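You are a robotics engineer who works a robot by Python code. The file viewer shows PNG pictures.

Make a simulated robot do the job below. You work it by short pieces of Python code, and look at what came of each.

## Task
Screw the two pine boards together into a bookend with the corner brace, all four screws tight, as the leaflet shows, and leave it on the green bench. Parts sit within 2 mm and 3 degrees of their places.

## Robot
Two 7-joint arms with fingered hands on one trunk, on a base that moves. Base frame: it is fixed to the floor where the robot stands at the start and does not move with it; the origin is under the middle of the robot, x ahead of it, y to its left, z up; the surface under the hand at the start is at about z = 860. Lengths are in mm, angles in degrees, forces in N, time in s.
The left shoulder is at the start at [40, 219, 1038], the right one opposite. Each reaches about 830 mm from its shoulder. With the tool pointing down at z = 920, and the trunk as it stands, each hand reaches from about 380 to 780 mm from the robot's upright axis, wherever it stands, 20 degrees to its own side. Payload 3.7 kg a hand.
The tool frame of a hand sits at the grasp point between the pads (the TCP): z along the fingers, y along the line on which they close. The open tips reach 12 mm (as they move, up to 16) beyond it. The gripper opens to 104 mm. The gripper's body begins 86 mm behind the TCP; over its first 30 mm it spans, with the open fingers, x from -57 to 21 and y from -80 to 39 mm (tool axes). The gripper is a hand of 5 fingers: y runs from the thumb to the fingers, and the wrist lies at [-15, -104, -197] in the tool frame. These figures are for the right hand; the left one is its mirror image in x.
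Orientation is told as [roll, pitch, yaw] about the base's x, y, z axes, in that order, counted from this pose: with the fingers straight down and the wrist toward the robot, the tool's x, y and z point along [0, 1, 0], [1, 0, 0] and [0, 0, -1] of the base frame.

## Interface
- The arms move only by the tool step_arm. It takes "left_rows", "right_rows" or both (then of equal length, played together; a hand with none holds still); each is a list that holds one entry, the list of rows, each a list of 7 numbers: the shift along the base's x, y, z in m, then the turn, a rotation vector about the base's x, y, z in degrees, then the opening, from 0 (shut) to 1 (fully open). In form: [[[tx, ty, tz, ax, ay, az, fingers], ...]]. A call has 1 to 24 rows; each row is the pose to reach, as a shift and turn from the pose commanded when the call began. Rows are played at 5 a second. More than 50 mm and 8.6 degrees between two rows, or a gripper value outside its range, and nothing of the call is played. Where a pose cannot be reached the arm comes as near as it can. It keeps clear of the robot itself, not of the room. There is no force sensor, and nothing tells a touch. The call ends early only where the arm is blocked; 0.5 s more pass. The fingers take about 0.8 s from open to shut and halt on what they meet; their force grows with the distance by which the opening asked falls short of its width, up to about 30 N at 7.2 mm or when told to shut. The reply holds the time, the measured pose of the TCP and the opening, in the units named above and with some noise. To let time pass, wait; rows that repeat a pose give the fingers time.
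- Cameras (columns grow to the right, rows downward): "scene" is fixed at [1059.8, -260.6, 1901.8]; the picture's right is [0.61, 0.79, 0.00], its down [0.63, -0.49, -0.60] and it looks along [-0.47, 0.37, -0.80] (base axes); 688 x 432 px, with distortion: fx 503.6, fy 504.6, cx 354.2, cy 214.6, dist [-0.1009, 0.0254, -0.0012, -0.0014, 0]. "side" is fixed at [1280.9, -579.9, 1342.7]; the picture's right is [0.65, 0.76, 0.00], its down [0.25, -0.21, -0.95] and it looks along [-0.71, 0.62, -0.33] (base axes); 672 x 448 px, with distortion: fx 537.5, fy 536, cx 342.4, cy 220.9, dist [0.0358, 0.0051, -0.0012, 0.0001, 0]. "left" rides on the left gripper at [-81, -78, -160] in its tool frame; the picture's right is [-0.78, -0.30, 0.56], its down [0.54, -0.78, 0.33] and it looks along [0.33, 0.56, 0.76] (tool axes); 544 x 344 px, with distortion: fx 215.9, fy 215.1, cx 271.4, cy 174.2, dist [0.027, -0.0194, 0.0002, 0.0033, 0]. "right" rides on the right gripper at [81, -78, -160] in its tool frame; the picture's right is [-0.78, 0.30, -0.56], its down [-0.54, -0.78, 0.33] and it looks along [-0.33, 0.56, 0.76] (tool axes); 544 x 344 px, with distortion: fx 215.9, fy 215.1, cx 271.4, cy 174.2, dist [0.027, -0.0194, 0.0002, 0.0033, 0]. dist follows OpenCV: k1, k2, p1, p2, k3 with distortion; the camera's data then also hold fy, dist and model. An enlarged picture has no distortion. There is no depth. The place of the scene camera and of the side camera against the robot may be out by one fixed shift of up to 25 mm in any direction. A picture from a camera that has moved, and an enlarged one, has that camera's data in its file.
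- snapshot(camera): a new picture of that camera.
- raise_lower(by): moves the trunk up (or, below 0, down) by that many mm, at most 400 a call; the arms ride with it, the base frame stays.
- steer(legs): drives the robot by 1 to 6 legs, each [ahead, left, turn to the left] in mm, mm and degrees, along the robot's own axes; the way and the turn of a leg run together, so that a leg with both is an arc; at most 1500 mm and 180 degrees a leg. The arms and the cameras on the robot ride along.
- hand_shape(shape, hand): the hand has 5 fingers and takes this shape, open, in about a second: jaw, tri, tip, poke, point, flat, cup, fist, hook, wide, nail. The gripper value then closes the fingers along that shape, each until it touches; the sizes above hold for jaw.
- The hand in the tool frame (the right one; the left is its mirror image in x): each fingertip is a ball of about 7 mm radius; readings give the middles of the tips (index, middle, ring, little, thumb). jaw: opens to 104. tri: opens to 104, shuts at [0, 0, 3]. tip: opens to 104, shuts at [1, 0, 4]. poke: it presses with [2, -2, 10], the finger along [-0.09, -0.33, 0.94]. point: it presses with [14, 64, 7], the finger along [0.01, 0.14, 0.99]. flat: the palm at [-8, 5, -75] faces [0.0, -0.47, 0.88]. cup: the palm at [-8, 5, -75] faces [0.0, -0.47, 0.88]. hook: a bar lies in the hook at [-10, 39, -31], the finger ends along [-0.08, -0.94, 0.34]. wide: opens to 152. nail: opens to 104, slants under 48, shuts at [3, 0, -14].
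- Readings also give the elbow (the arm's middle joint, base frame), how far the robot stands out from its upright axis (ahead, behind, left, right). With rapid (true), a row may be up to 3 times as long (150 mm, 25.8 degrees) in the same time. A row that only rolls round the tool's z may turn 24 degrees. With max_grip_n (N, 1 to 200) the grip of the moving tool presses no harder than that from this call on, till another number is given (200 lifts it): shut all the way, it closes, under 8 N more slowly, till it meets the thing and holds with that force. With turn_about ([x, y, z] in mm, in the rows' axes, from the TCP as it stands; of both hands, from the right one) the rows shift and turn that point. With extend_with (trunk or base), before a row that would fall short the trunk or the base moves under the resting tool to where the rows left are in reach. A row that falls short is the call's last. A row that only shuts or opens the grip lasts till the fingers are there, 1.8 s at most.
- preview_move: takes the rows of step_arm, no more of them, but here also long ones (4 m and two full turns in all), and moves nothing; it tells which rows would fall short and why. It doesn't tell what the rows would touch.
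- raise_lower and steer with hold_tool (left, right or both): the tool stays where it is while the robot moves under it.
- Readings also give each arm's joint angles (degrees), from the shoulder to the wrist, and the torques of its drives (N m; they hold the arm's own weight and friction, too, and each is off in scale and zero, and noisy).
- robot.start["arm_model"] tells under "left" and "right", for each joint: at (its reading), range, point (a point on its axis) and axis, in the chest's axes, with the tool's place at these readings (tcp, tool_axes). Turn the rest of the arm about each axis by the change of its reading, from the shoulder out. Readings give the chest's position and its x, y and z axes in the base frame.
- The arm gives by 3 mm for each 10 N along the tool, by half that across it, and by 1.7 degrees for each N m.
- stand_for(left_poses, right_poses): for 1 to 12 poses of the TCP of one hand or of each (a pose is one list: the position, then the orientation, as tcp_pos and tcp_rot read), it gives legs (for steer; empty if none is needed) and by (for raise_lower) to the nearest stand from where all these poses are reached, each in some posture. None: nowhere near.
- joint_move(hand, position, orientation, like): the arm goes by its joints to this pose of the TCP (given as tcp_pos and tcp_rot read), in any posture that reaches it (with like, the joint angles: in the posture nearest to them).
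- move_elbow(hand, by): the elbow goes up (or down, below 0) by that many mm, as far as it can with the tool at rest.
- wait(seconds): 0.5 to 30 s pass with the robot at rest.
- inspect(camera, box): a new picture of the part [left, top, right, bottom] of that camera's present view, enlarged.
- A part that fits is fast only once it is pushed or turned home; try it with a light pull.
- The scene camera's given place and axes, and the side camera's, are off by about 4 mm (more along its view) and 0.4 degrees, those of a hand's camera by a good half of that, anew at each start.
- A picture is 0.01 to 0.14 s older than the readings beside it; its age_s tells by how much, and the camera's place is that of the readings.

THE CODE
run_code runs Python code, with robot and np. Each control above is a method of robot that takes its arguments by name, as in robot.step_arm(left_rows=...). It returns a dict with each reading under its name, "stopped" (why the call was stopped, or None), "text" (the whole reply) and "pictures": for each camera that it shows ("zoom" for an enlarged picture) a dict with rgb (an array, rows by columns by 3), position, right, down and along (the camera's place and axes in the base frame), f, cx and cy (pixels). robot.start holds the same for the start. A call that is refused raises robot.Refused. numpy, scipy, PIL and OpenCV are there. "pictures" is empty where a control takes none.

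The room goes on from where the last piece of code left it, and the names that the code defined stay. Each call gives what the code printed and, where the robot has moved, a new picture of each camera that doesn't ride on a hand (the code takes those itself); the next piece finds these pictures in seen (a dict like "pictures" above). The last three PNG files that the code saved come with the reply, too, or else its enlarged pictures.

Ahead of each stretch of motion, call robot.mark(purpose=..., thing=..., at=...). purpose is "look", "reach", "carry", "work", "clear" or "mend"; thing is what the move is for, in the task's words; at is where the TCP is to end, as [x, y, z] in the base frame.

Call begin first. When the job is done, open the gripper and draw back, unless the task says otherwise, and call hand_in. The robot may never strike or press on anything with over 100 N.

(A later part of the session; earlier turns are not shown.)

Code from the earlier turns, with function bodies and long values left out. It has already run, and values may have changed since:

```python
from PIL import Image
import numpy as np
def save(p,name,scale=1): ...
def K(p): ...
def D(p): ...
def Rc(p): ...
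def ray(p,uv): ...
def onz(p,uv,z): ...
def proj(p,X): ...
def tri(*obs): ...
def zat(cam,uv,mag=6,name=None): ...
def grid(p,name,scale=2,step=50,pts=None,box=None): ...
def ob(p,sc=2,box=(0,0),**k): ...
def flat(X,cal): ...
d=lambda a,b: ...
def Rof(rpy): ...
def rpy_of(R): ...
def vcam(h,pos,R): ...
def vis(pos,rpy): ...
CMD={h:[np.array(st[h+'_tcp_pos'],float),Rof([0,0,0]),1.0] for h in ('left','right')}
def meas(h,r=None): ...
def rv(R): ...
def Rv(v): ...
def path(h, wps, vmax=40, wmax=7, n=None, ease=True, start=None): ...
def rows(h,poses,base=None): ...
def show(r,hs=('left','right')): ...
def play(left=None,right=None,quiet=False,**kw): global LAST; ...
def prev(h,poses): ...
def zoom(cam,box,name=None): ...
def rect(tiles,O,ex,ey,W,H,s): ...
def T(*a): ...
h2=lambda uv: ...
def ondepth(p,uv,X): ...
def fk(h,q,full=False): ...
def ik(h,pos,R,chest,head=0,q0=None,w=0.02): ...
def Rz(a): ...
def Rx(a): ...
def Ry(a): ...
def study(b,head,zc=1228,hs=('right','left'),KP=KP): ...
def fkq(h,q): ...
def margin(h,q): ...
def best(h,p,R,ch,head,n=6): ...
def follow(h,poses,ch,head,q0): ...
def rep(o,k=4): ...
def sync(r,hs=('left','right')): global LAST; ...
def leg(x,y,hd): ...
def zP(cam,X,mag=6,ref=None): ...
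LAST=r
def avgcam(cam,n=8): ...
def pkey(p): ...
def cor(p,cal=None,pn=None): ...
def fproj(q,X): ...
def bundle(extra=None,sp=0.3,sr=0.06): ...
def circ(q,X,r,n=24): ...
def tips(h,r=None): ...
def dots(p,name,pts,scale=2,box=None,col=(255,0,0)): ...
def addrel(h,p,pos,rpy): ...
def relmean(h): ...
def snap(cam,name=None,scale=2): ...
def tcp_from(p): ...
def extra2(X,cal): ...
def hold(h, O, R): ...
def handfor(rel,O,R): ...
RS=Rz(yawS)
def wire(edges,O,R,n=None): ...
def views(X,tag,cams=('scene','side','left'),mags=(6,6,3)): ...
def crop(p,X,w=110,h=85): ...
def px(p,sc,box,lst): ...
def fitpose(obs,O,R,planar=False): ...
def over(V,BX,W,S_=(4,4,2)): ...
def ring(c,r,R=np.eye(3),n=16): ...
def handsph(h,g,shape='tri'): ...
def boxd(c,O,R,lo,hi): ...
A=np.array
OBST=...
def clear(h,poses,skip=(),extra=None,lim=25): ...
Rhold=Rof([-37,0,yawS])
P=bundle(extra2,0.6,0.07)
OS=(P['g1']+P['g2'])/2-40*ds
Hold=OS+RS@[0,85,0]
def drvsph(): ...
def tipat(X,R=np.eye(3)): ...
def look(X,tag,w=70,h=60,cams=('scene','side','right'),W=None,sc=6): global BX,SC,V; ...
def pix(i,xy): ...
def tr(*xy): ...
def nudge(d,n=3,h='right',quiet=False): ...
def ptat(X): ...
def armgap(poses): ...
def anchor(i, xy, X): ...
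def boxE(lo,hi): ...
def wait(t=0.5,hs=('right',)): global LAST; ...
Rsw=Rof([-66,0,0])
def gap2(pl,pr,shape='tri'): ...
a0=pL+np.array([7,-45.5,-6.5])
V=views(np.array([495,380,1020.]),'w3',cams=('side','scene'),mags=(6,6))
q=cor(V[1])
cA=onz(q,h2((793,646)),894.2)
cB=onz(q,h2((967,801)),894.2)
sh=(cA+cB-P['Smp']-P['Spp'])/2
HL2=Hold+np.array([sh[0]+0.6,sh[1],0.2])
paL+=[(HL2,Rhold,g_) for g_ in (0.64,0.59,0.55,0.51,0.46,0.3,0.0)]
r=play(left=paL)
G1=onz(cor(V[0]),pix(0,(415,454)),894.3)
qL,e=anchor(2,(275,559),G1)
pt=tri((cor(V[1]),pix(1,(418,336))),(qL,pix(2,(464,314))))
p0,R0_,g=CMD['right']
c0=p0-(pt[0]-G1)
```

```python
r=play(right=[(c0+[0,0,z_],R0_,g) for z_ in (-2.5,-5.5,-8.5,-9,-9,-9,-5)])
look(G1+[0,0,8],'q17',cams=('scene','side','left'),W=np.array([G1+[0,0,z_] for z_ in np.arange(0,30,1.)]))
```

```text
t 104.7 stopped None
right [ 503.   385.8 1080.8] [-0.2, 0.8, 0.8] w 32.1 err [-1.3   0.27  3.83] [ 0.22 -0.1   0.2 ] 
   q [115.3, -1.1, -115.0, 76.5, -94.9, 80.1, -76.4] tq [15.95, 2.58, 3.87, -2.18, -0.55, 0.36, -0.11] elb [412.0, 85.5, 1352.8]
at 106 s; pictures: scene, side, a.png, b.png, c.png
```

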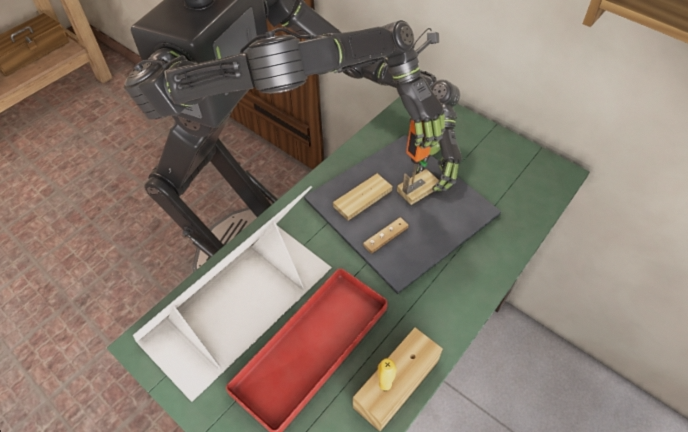

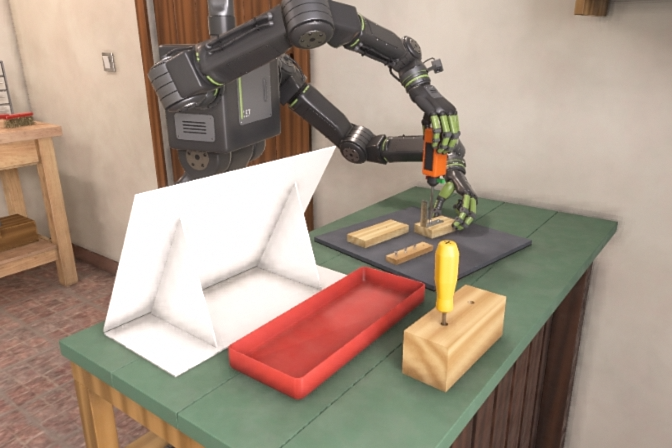

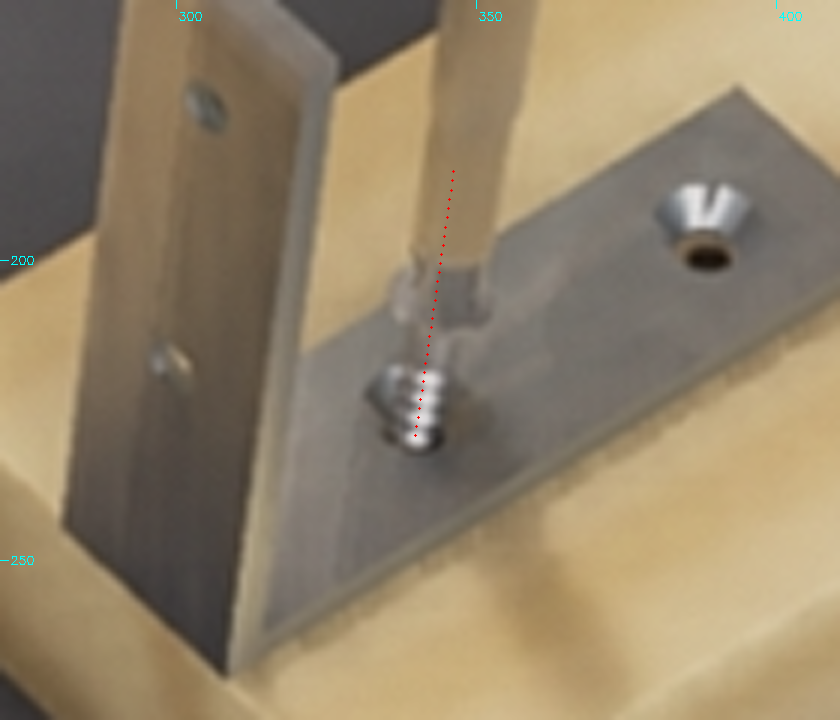

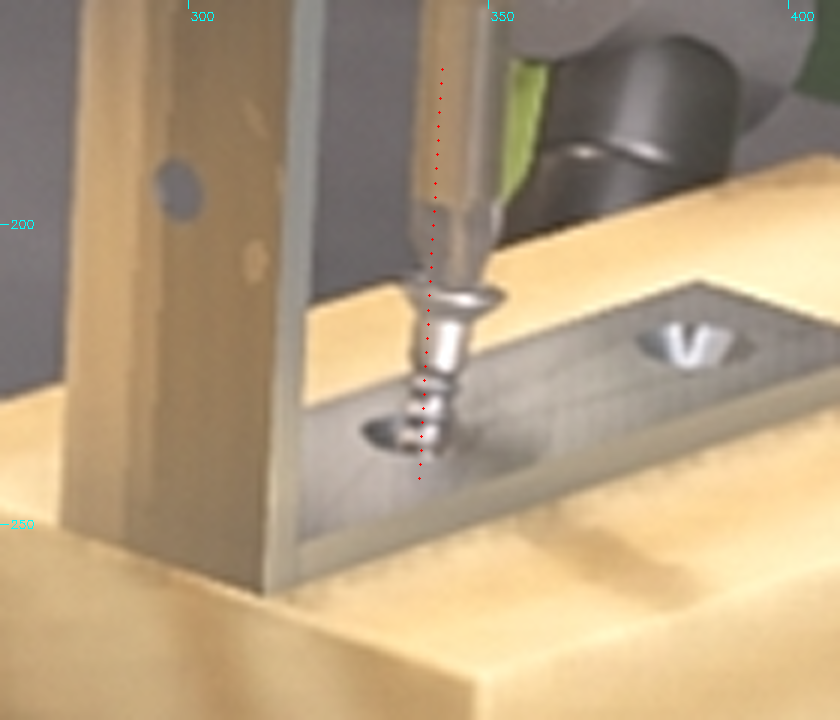

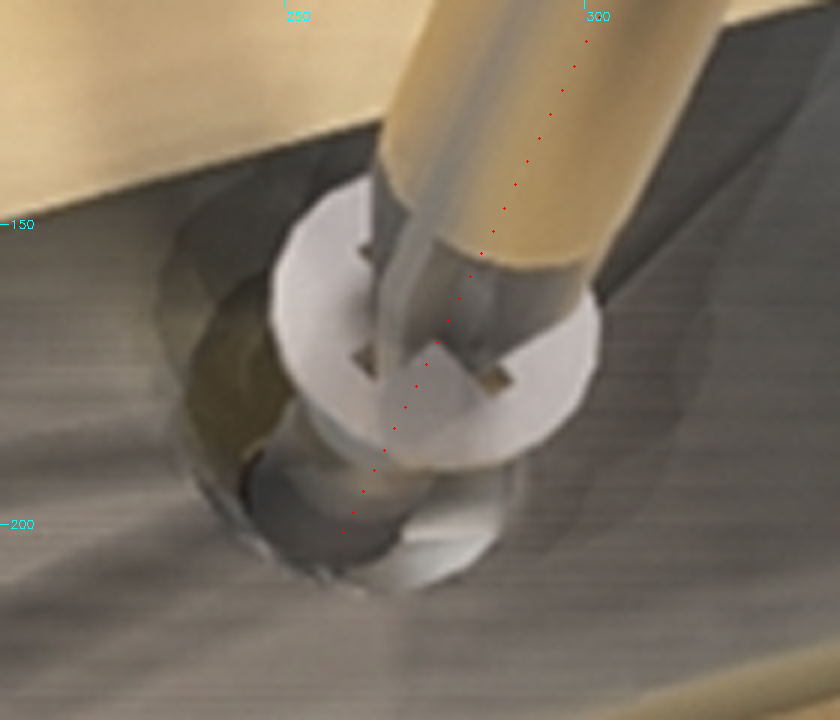

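```python
robot.mark(purpose='mend',thing='first screw',at=(c0+[0,0,-15]).tolist())
r=play(right=[(c0+[0,0,z_],R0_,g) for z_ in (-2.5,-2.0)])
look(G1+[0,0,8],'q18',cams=('scene','side','left'),W=np.array([G1+[0,0,z_] for z_ in np.arange(0,30,1.)]))
```

```text
t 106.8 stopped None
right [ 503.2  384.2 1083. ] [-0.5, 0.9, 0.9] w 31.7 err [-1.1  -1.33  3.03] [-0.09 -0.01  0.3 ] 
   q [115.5, -0.9, -115.0, 76.7, -94.7, 80.2, -76.5] tq [18.2, 2.9, 4.66, -2.94, -0.96, 0.19, 0.02] elb [412.0, 85.5, 1352.8]
at 107 s; pictures: scene, side, a.png, b.png, c.png
```

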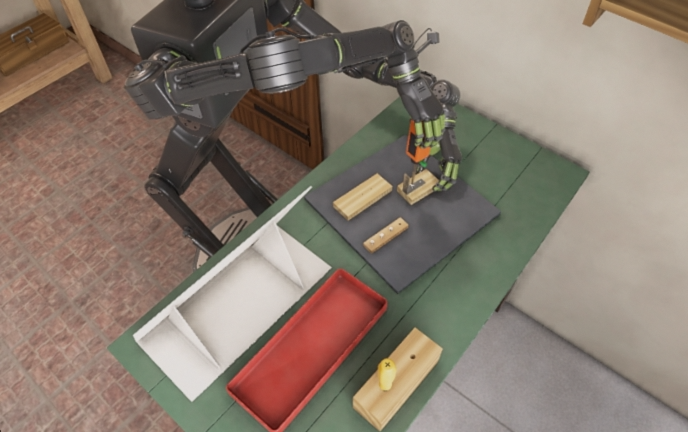

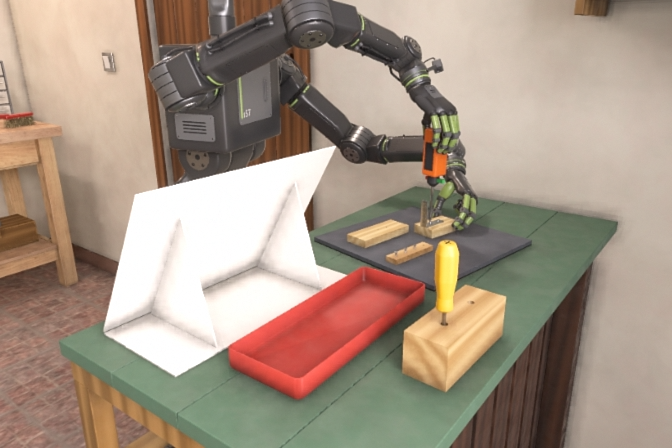

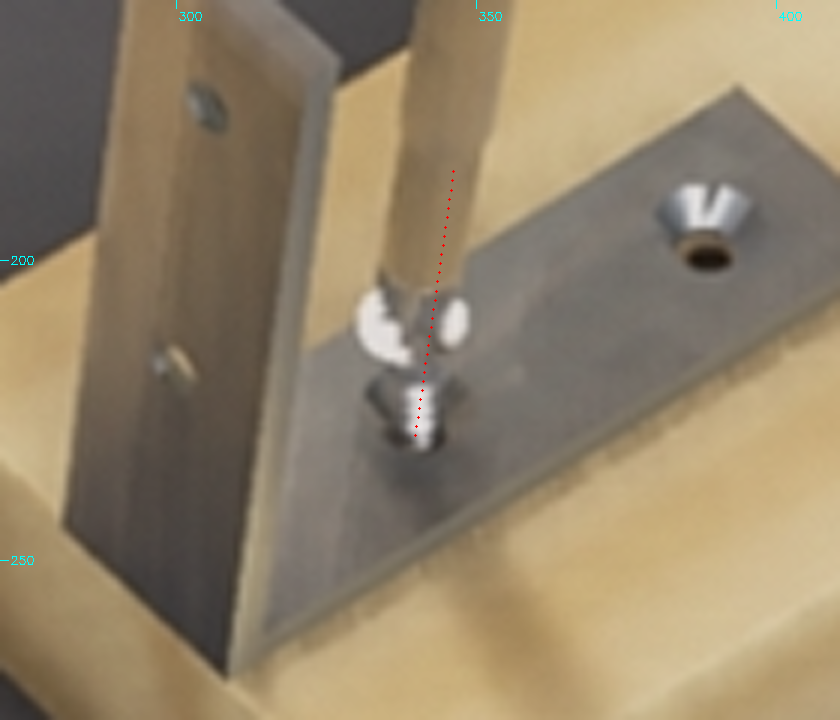

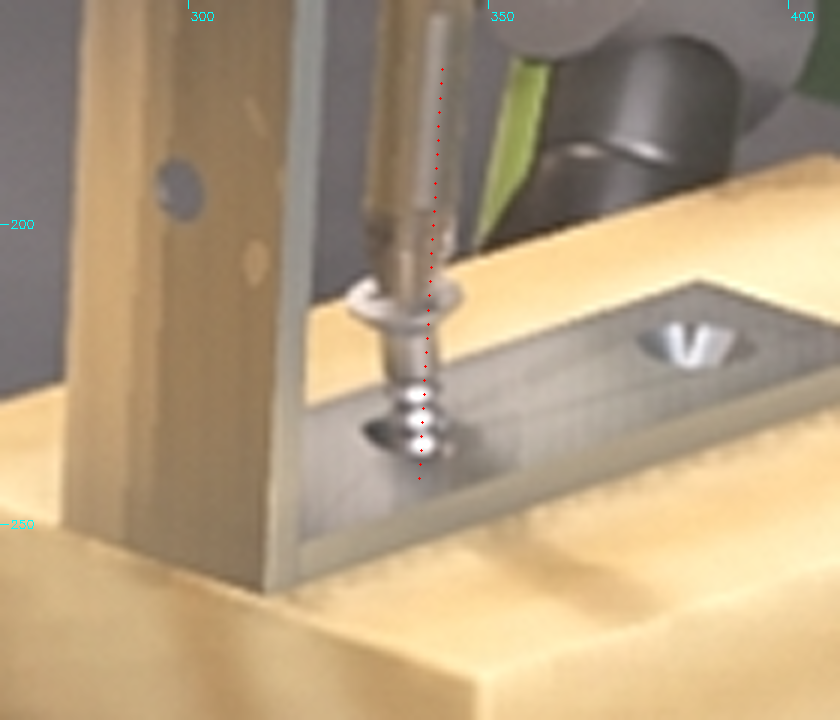

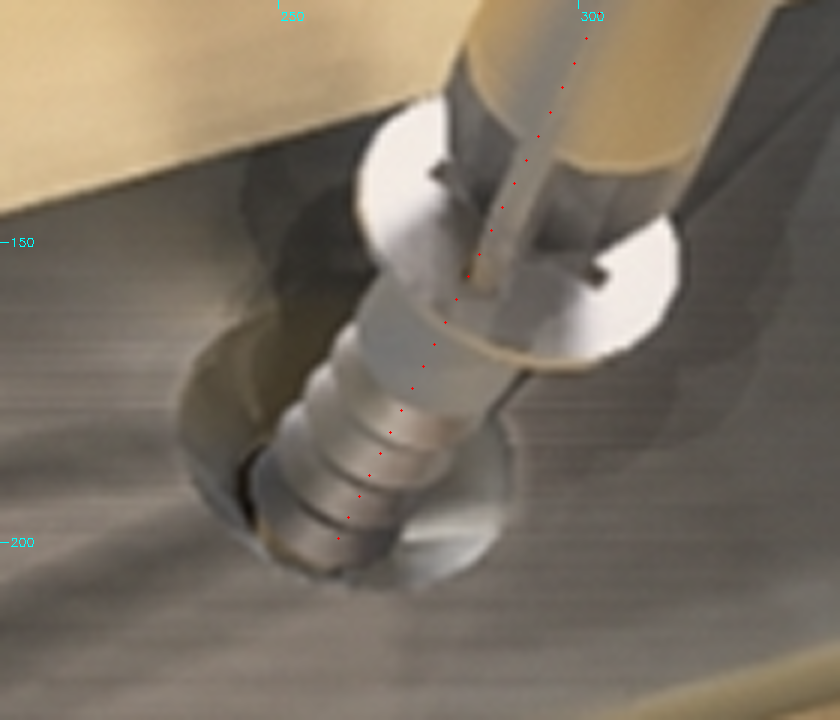

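```python
Rg=Rof([-48,0,0])
def guide(G,hG=40,Rg=Rg):
    # TCP so that the V of index and middle is centred on a vertical shaft through G
    v=Rg@np.array([0,1.5,3.5]);return np.array([G[0]-v[0],G[1]-v[1],G[2]+hG])
Gp=guide(G1);print(Gp)
pL,RL_,_=CMD['left']
paL=[(pL,RL_,g_) for g_ in (0.45,0.56,0.66,0.72)]
paL+=path('left',[(pL+[0,4,26],RL_,0.72),(Gp+[0,24,2],Rg,0.45),(Gp,Rg,0.25)],vmax=18,start=(pL,RL_,0.72))
OBST['short']=(OS+[-1.5,1,0],RS,A([-28.6,0,-21.6]),A([28.6,99,0]));OBST['brace']=(OS+[-1.5,1,0],RS,A([-9,0,0]),A([9,3.2,65]))
clear('left',paL[4:])
def gap2(pl,pr,shape='tri'):
    m=(1e9,)
    for i in range(max(len(pl),len(pr))):
        p,R,g=pl[min(i,len(pl)-1)];a=handsph('left',g,shape);a=np.c_[p+a[:,:3]@R.T,a[:,3]]
        p,R,g=pr[min(i,len(pr)-1)];b=np.vstack([handsph('right',0.4,'jaw'),drvsph()]);b=np.c_[p+b[:,:3]@R.T,b[:,3]]
        dd=np.linalg.norm(a[:,None,:3]-b[None,:,:3],axis=2)-a[:,None,3]-b[None,:,3];k=np.unravel_index(dd.argmin(),dd.shape)
        m=min(m,(round(dd.min(),1),i,k))
    print('gap',m)
gap2(paL[3:],[tuple(CMD['right'])])
print(robot.preview_move(left_rows=[rows('left',paL)])['text'])
```

```text
[500.15 377.85 934.3 ]
clearance left {'mat': (6.9, 0, [9.0, 44.44, 4.0]), 'table': (14.7, 0, [9.0, 44.44, 4.0]), 'short': (7.8, 0, [9.0, 44.44, 4.0]), 'brace': (12.6, 6, [-8.0, 20.0, 4.0])}
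gap (np.float64(6.1), 7, (np.int64(13), np.int64(26)))
every row is in reach
left fingertips at the last pose, as now bent (base frame): [[535.0, 370.0, 938.0], [535.0, 381.0, 925.0], [495.0, 444.0, 960.0], [494.0, 456.0, 955.0], [468.0, 376.0, 933.0]]
at 107 s; pictures: scene, side
```

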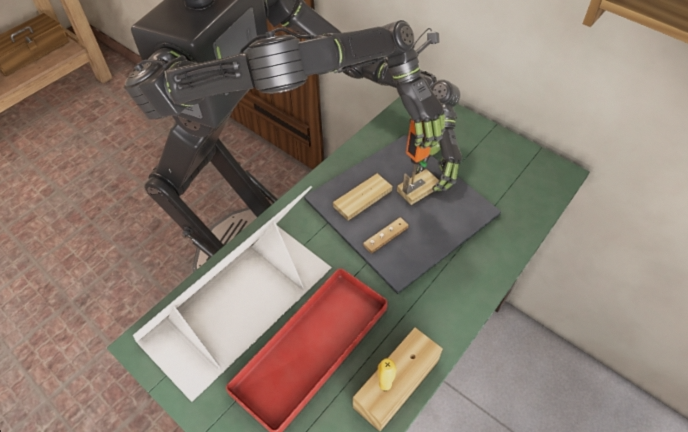

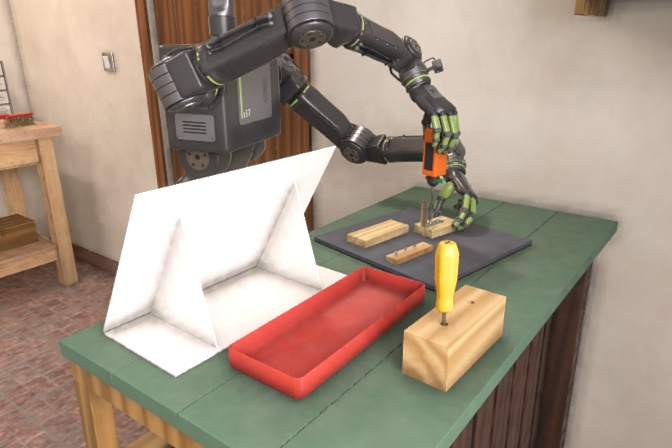

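```python
robot.mark(purpose='reach',thing='shaft of the power screwdriver',at=Gp.tolist())
paL[-1]=(Gp,Rg,0.2);paL.append((Gp,Rg,0.15))
r=play(left=paL);print(r['left_fingertips']);print(tips('left')-G1)
wait(0.5,('left',))
look(G1+[0,0,25],'q19',cams=('scene','side','left'),W=np.array([G1+[0,0,z_] for z_ in np.arange(0,60,1.)]),w=100,h=90,sc=4)
```

```text
t 110.9 stopped None
left [498.7 378.8 934.7] [-48.0, -0.3, 0.0] w 11.3 err [-1.45  0.95  0.4 ] [-0.  -0.3  0. ] 
   q [40.4, 15.6, -26.4, 72.4, 75.8, -68.8, 4.6] tq [10.41, 0.72, 3.16, 4.75, 0.53, 0.48, -0.16] elb [106.7, 480.9, 1004.5]
[[-8.1, 11.1, 2.7], [8.8, 10.5, 1.9], [24.6, -7.5, -62.0], [36.0, -7.0, -67.5], [-1.8, -8.7, 1.1]]
[[  8.13  -3.88  44.67]
 [  7.59   8.03  32.64]
 [-10.57  66.09  63.57]
 [-10.05  77.8   58.78]
 [-11.65   1.53  40.96]]
t 111.4 stopped None
left [498.6 378.7 934.4] [-48.0, -0.3, 0.0] w 14.1 err [-1.55  0.85  0.1 ] [-0.  -0.3  0. ] 
   q [40.4, 15.6, -26.4, 72.4, 75.8, -68.9, 4.5] tq [10.11, 0.16, 3.38, 4.73, 0.5, 0.7, -0.11] elb [106.7, 480.9, 1004.5]
at 111 s; pictures: scene, side, a.png, b.png, c.png
```

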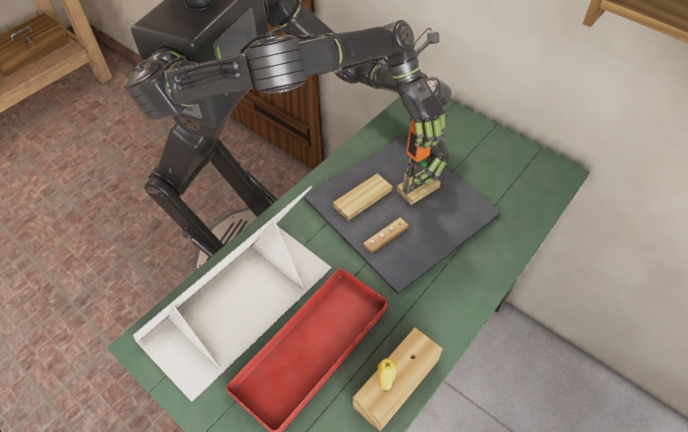

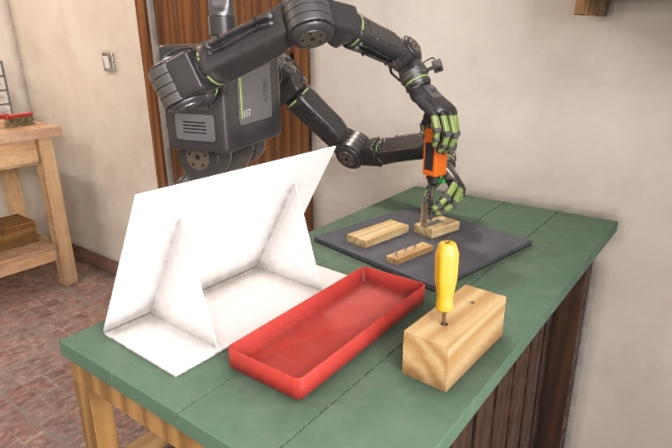

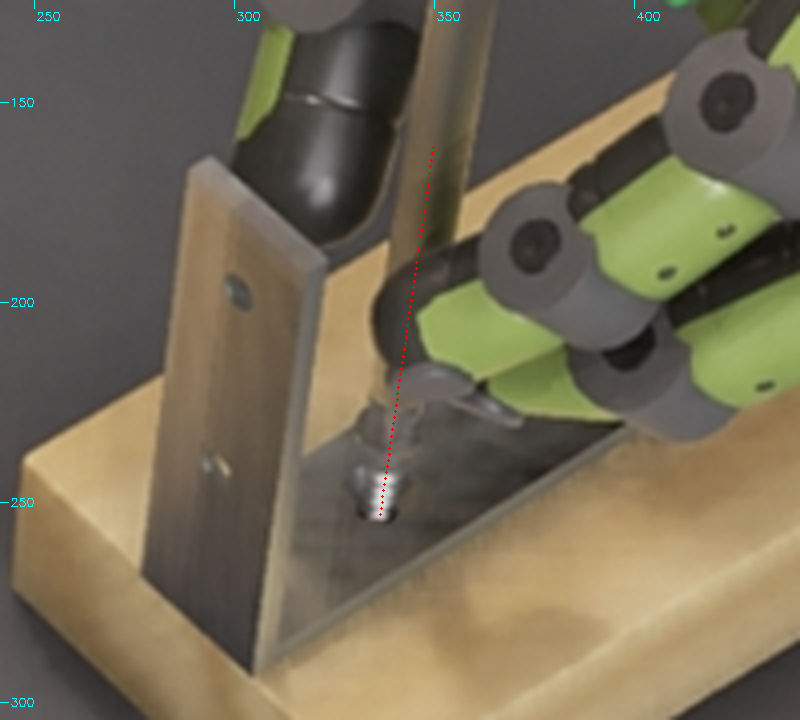

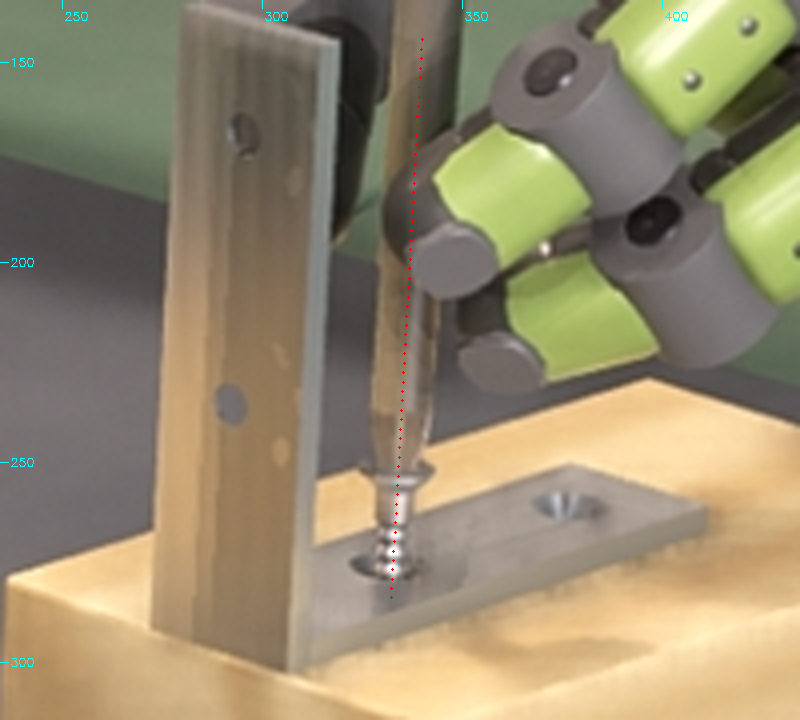

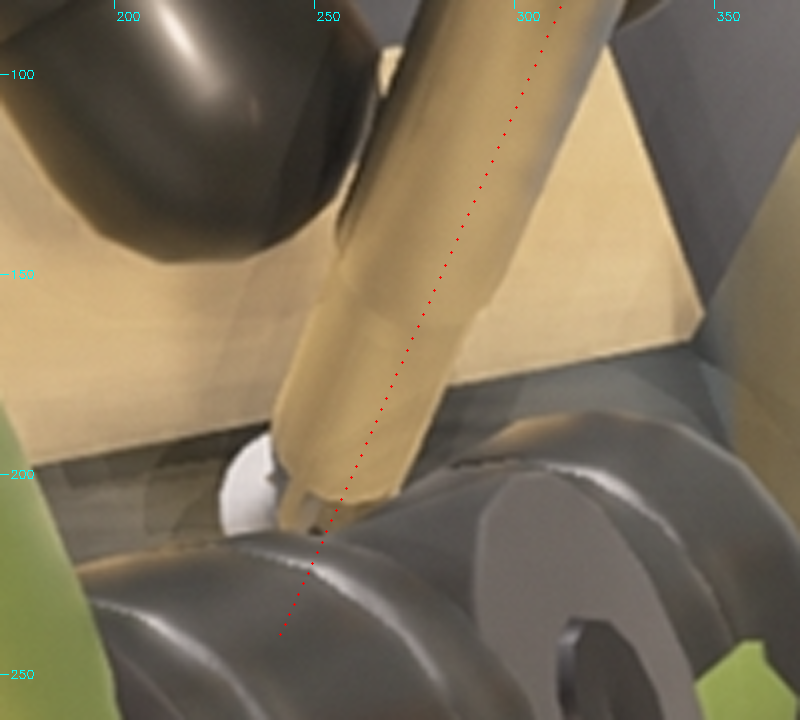

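```python
import inspect as _i
W=np.array([G1+[0,0,z] for z in (0,13,25,40,55)])
look(G1+[0,0,22],'g0',w=60,h=70,cams=('scene','side','left'),W=W)
print(list(robot.start.keys()))
print(robot.start.get('text','')[:3000])
```

```text
['stopped', 'text', 'time_s', 'left_tcp_pos', 'left_tcp_rot', 'left_width', 'left_shape', 'left_fingertips', 'left_joint angles', 'left_joint torques', 'left_elbow', 'right_tcp_pos', 'right_tcp_rot', 'right_width', 'right_shape', 'right_fingertips', 'right_joint angles', 'right_joint torques', 'right_elbow', 'trunk travel left (down, up)', 'robot x, y, heading', 'stands out', 'chest position', 'chest axes', 'pictures', 'arm_model']
time_s: 0.0
left_tcp_pos: [414.1, 448.7, 1049.1]
left_tcp_rot: [-0.1, 0.0, 0.0]
left_width: 103.6
left_shape: jaw
left_fingertips: [[-5.6, 57.6, 2.9], [10.7, 58.8, 3.9], [28.1, 60.4, 0.1], [43.5, 56.4, -18.7], [-0.3, -59.5, 1.6]]
left_joint angles: [9.1, 107.2, 16.2, 101.3, 102.8, -74.9, 16.0]
left_joint torques: [4.02, 12.44, 5.66, -2.91, -0.09, 0.93, -0.14]
left_elbow: [41.9, 520.4, 1139.8]
right_tcp_pos: [425.5, 24.4, 1121.0]
right_tcp_rot: [0.1, 0.0, 0.0]
right_width: 103.5
right_shape: jaw
right_fingertips: [[6.5, 57.4, 2.7], [-11.7, 59.3, 4.4], [-28.4, 59.2, 0.0], [-42.0, 56.8, -19.2], [0.3, -59.0, 2.4]]
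right_joint angles: [121.9, 11.6, -73.3, 90.9, -94.9, 105.6, -102.0]
right_joint torques: [13.45, 1.71, 4.73, -2.23, -0.75, -0.14, -0.03]
right_elbow: [303.1, -262.6, 1206.9]
trunk travel left (down, up): [-275.0, 196.0]
robot x, y, heading: [1.1, 0.5, 0.1]
stands out: [501.0, 409.0, 591.0, 327.0]
chest position: [1.1, 2.0, 1037.2]
chest axes: [[1.0, 0.0, -0.0007], [0.0, 1.0, -0.0021], [0.0007, 0.0021, 1.0]]
at 111 s; pictures: a.png, b.png, c.png
```

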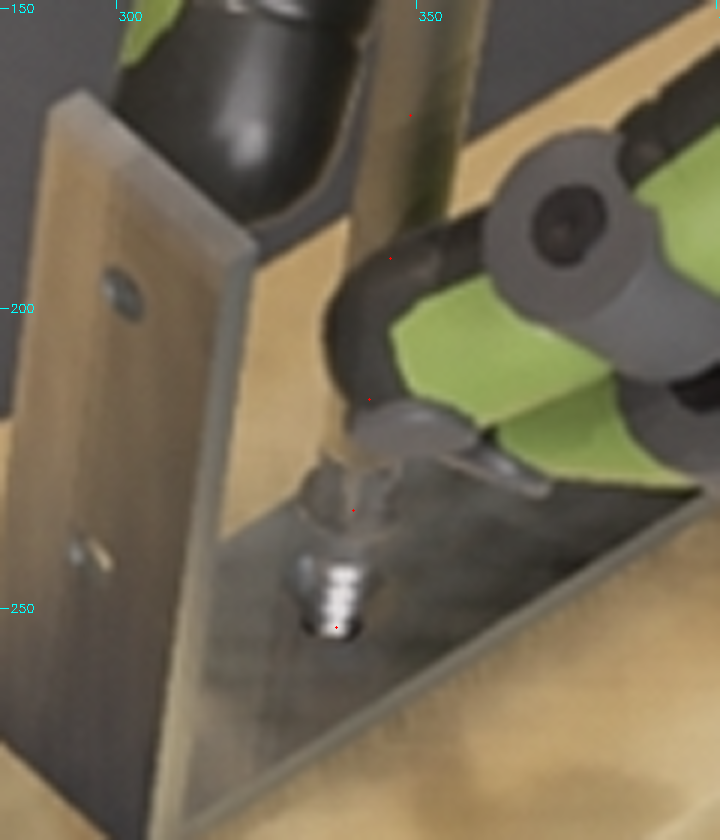

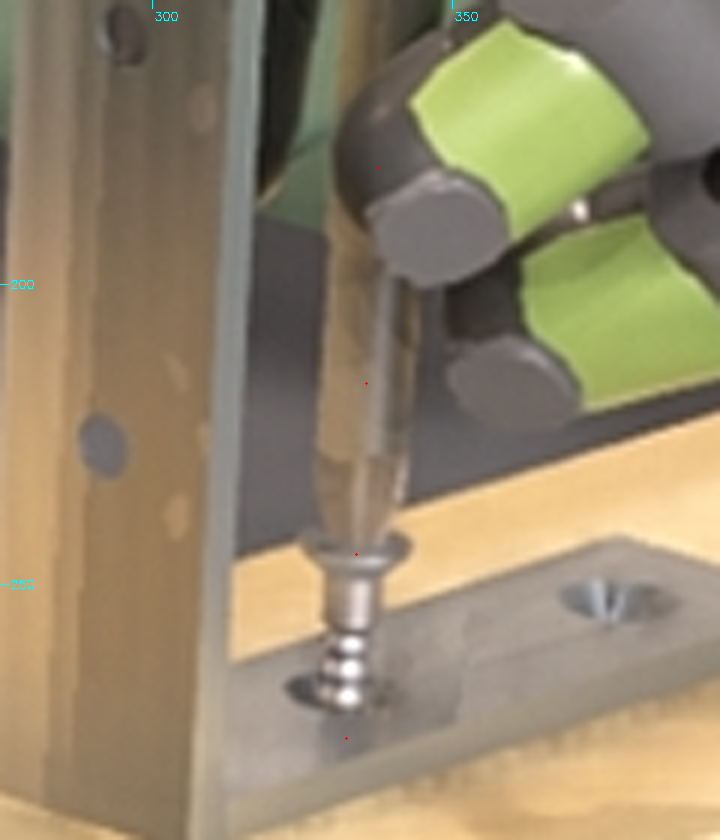

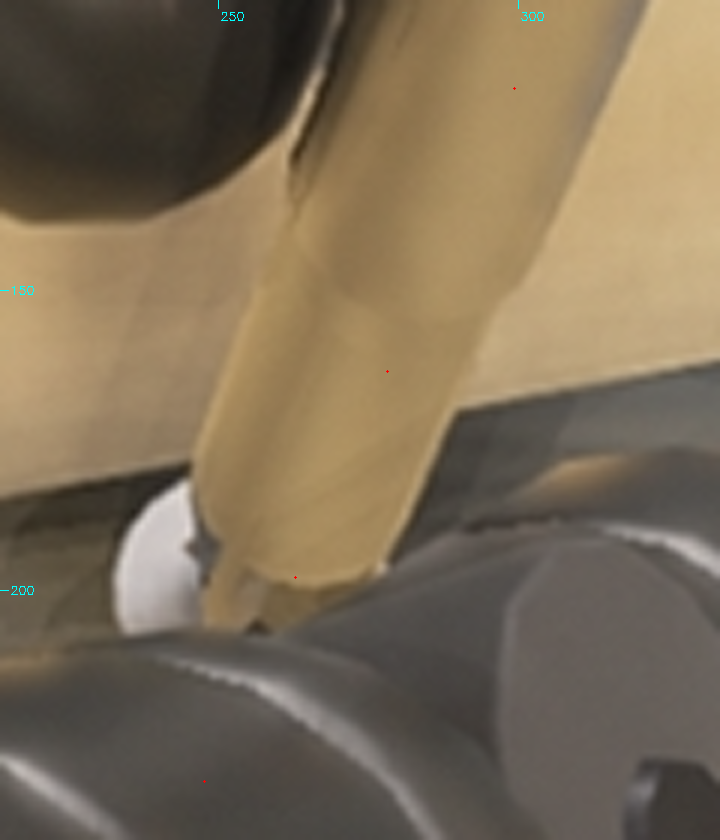

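```python
robot.mark(purpose='work',thing='steady the driver shaft over the first screw',at=[float(x) for x in Gp])
p,R,_=CMD['left']
r=play(left=[(p,R,0.0)],max_grip_n=3)
print(r['left_width'],r['left_fingertips'],r['right_width'],r['right_joint torques'],r['left_joint torques'])
look(G1+[0,0,22],'g1',w=60,h=70,cams=('scene','side','left'),W=W)
```

```text
t 112.5 stopped None
left [498.9 378.4 934.6] [-48.0, -0.3, 0.0] w 1.3 err [-1.25  0.55  0.3 ] [-0.  -0.3  0. ] 
   q [40.4, 15.6, -26.4, 72.4, 75.8, -68.9, 4.6] tq [10.55, 1.04, 3.44, 4.98, 0.41, 0.42, -0.13] elb [106.7, 480.9, 1004.5]
1.3 [[-9.2, 6.3, 3.5], [9.4, 9.0, 4.0], [25.1, -7.4, -57.7], [36.1, -9.0, -63.3], [-0.2, -8.5, 3.0]] 31.7 [17.17, 3.09, 4.09, -3.3, -0.88, 0.51, -0.11] [10.55, 1.04, 3.44, 4.98, 0.41, 0.42, -0.13]
at 112 s; pictures: scene, side, a.png, b.png, c.png
```

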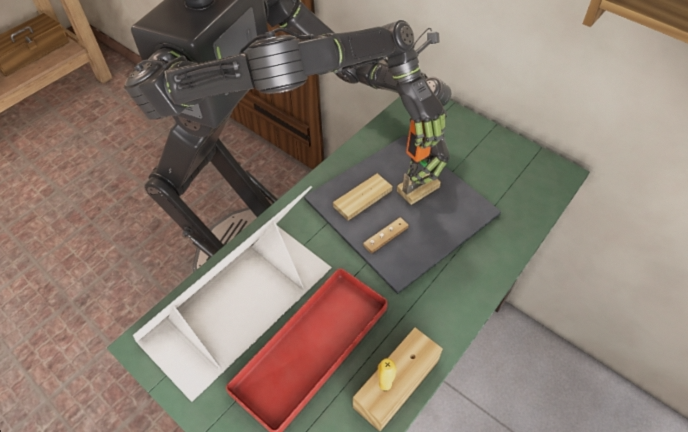

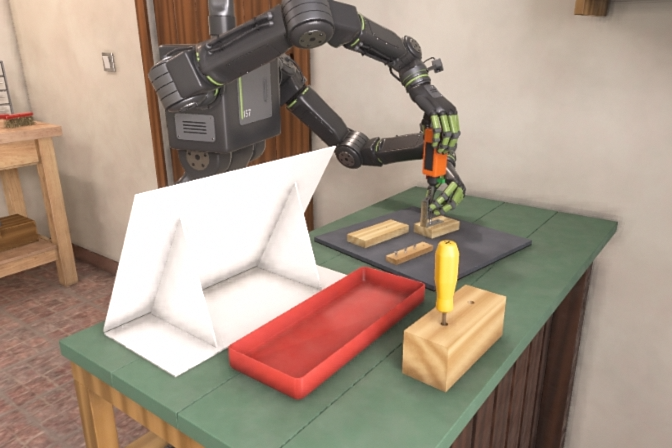

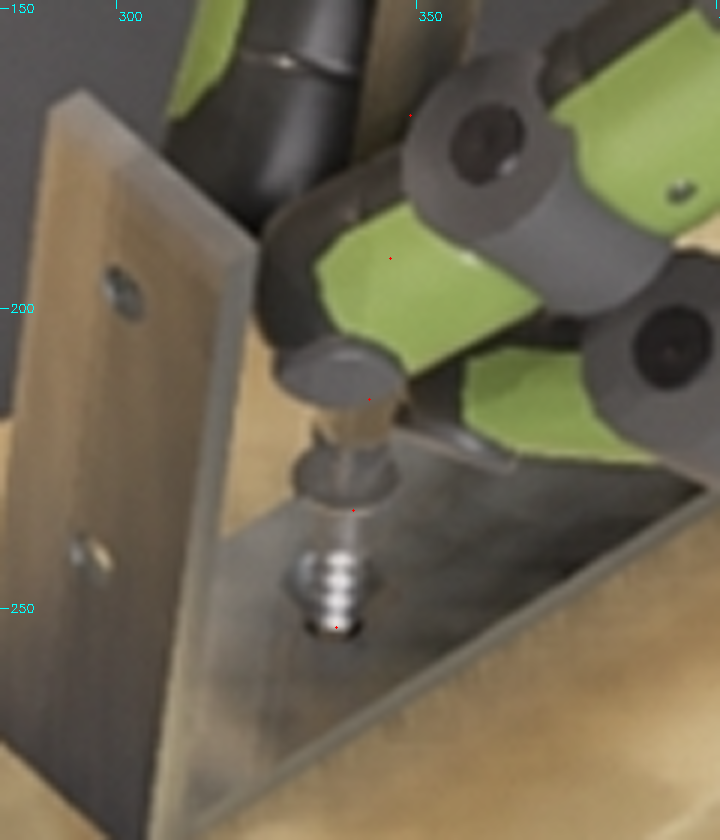

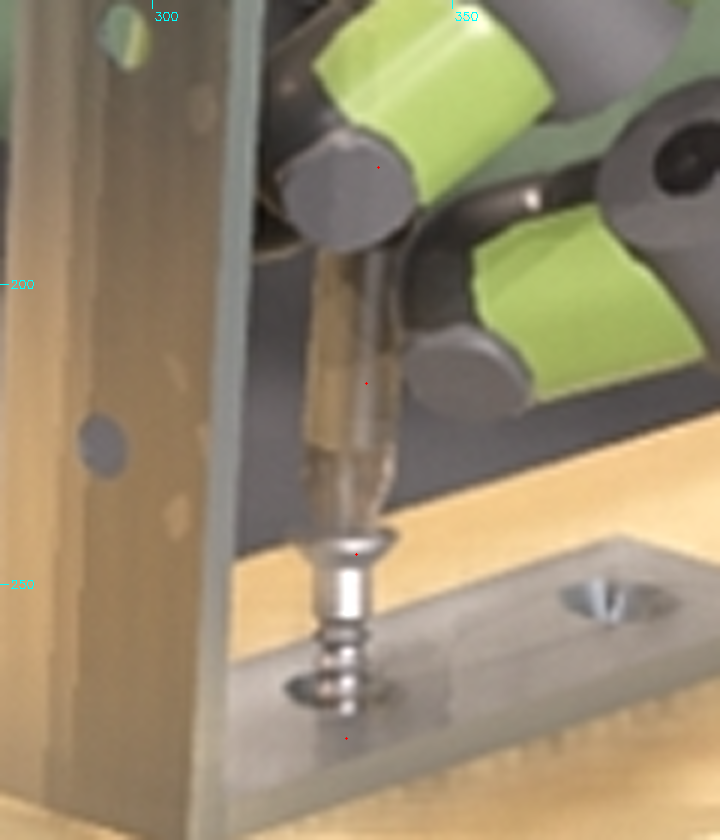

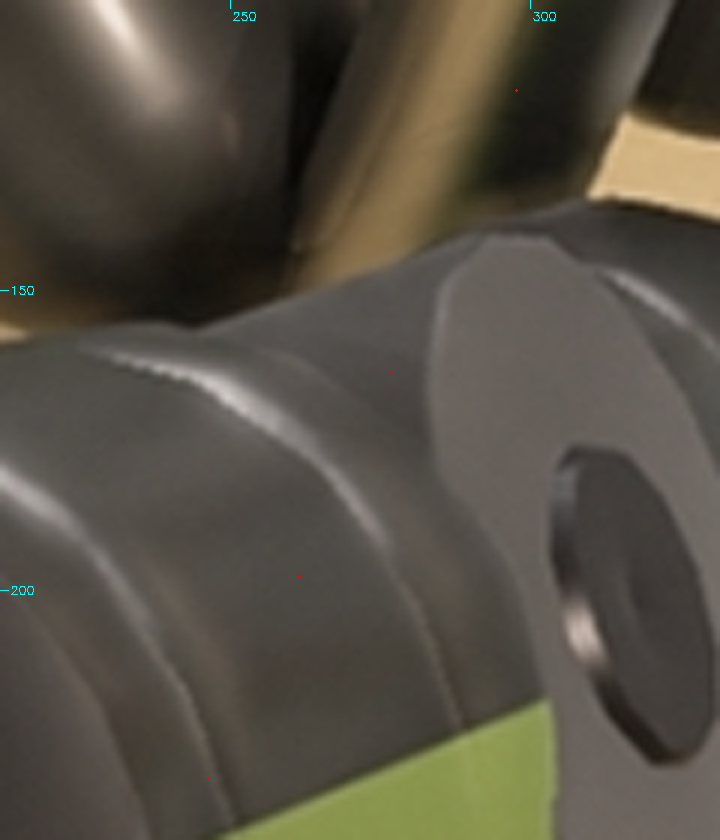

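```python
H=tr((345,473),(345,537));print(H)
print(tr((332,625),(341,692)))
```

```text
(array([498.91, 377.1 , 907.39]), [0.1, 0.1])
(array([503.74, 372.18, 898.83]), [0.2, 0.2])
at 112 s; pictures: none, as the robot has not moved
```

```python
print(tr((350,500),(357,545)))
nudge([2.1,-1.4,0],n=2,h='left')
def headlook(tag,z=22,G=None):
    G=G1 if G is None else G
    W=np.array([G+[0,0,z_] for z_ in (0,3.2,13,25)])
    look(G+[0,0,z],tag,w=60,h=70,cams=('scene','side'),W=W)
headlook('g2')
print(LAST['right_joint torques'])
```

```text
(array([501.3 , 375.43, 907.83]), [0.2, 0.2])
t 114.1 stopped None
left [501.2 377.6 934.2] [-48.0, -0.2, -0.1] w 0.3 err [-1.05  1.15 -0.1 ] [-0.  -0.2 -0.1] 
   q [40.9, 15.3, -26.6, 71.8, 75.7, -68.9, 4.7] tq [10.94, 1.26, 3.57, 5.46, 0.68, 0.72, -0.08] elb [113.3, 475.9, 1004.4]
[18.02, 2.76, 4.46, -3.38, -1.06, 0.34, 0.0]
at 114 s; pictures: scene, side, a.png, b.png
```

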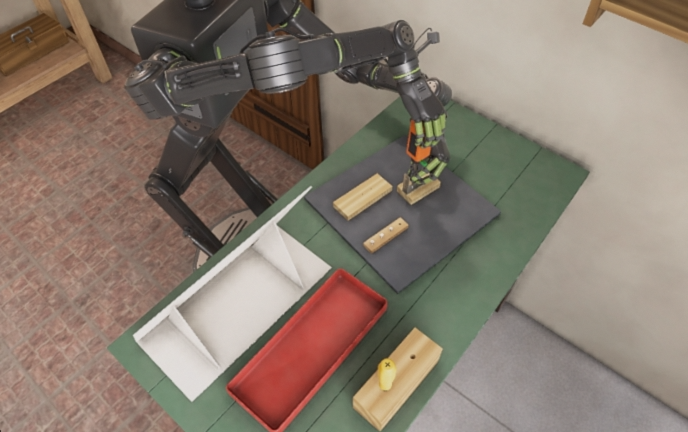

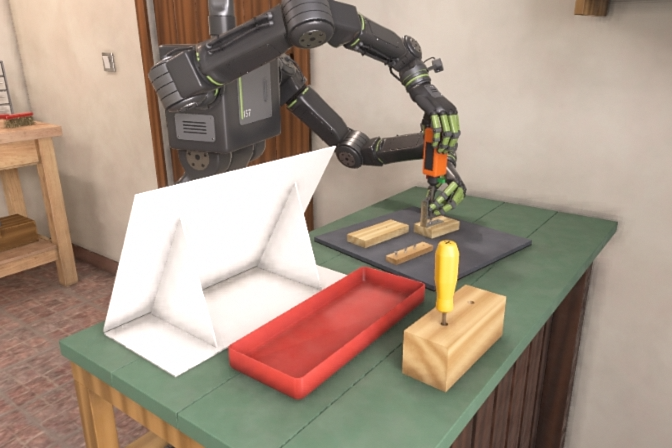

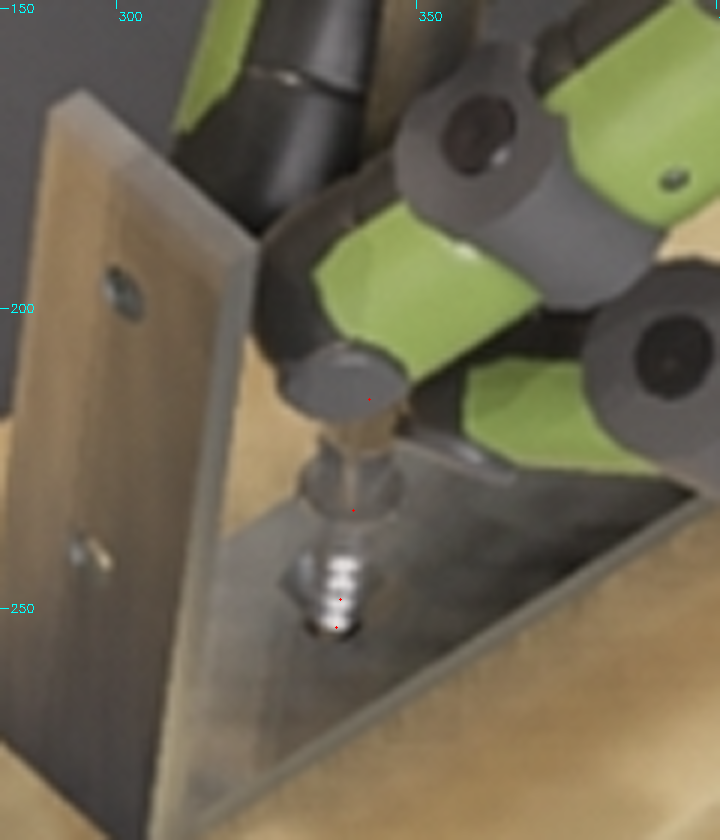

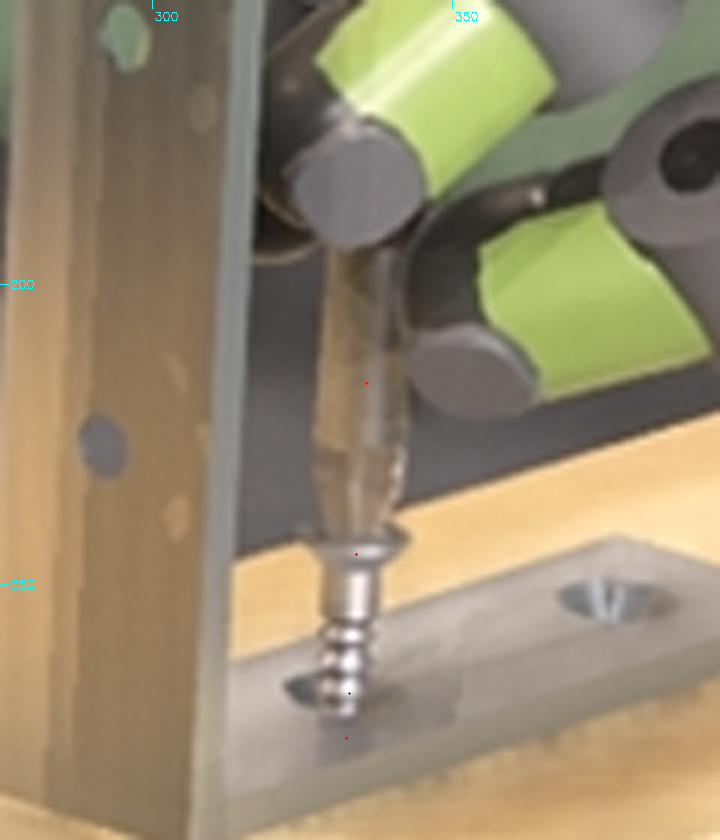

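```python
print(tr((351,480),(354,536)))
print(LAST['left_fingertips'],LAST['left_width'])
print(np.round(tips('left'),1))
s=snap('left');Image.fromarray(s['rgb']).resize((1088,688),Image.BICUBIC).save('a.png')
look(G1+[0,0,45],'g3',w=140,h=100,cams=('scene','side'),W=np.array(tips('left'))[[0,1,4]],sc=4)
Image.fromarray(s['rgb']).resize((1088,688),Image.BICUBIC).save('c.png')
```

```text
(array([499.93, 376.75, 907.81]), [0.2, 0.2])
[[-9.6, 5.1, 4.8], [9.4, 9.0, 4.0], [24.3, -6.1, -59.4], [35.6, -8.4, -65.3], [-0.1, -9.3, 3.2]] 0.3
[[506.3 367.6 938.1]
 [510.2 380.9 924.6]
 [495.1 438.  955.9]
 [492.9 450.  951.4]
 [491.9 375.2 932.1]]
at 114 s; pictures: a.png, b.png, c.png
```

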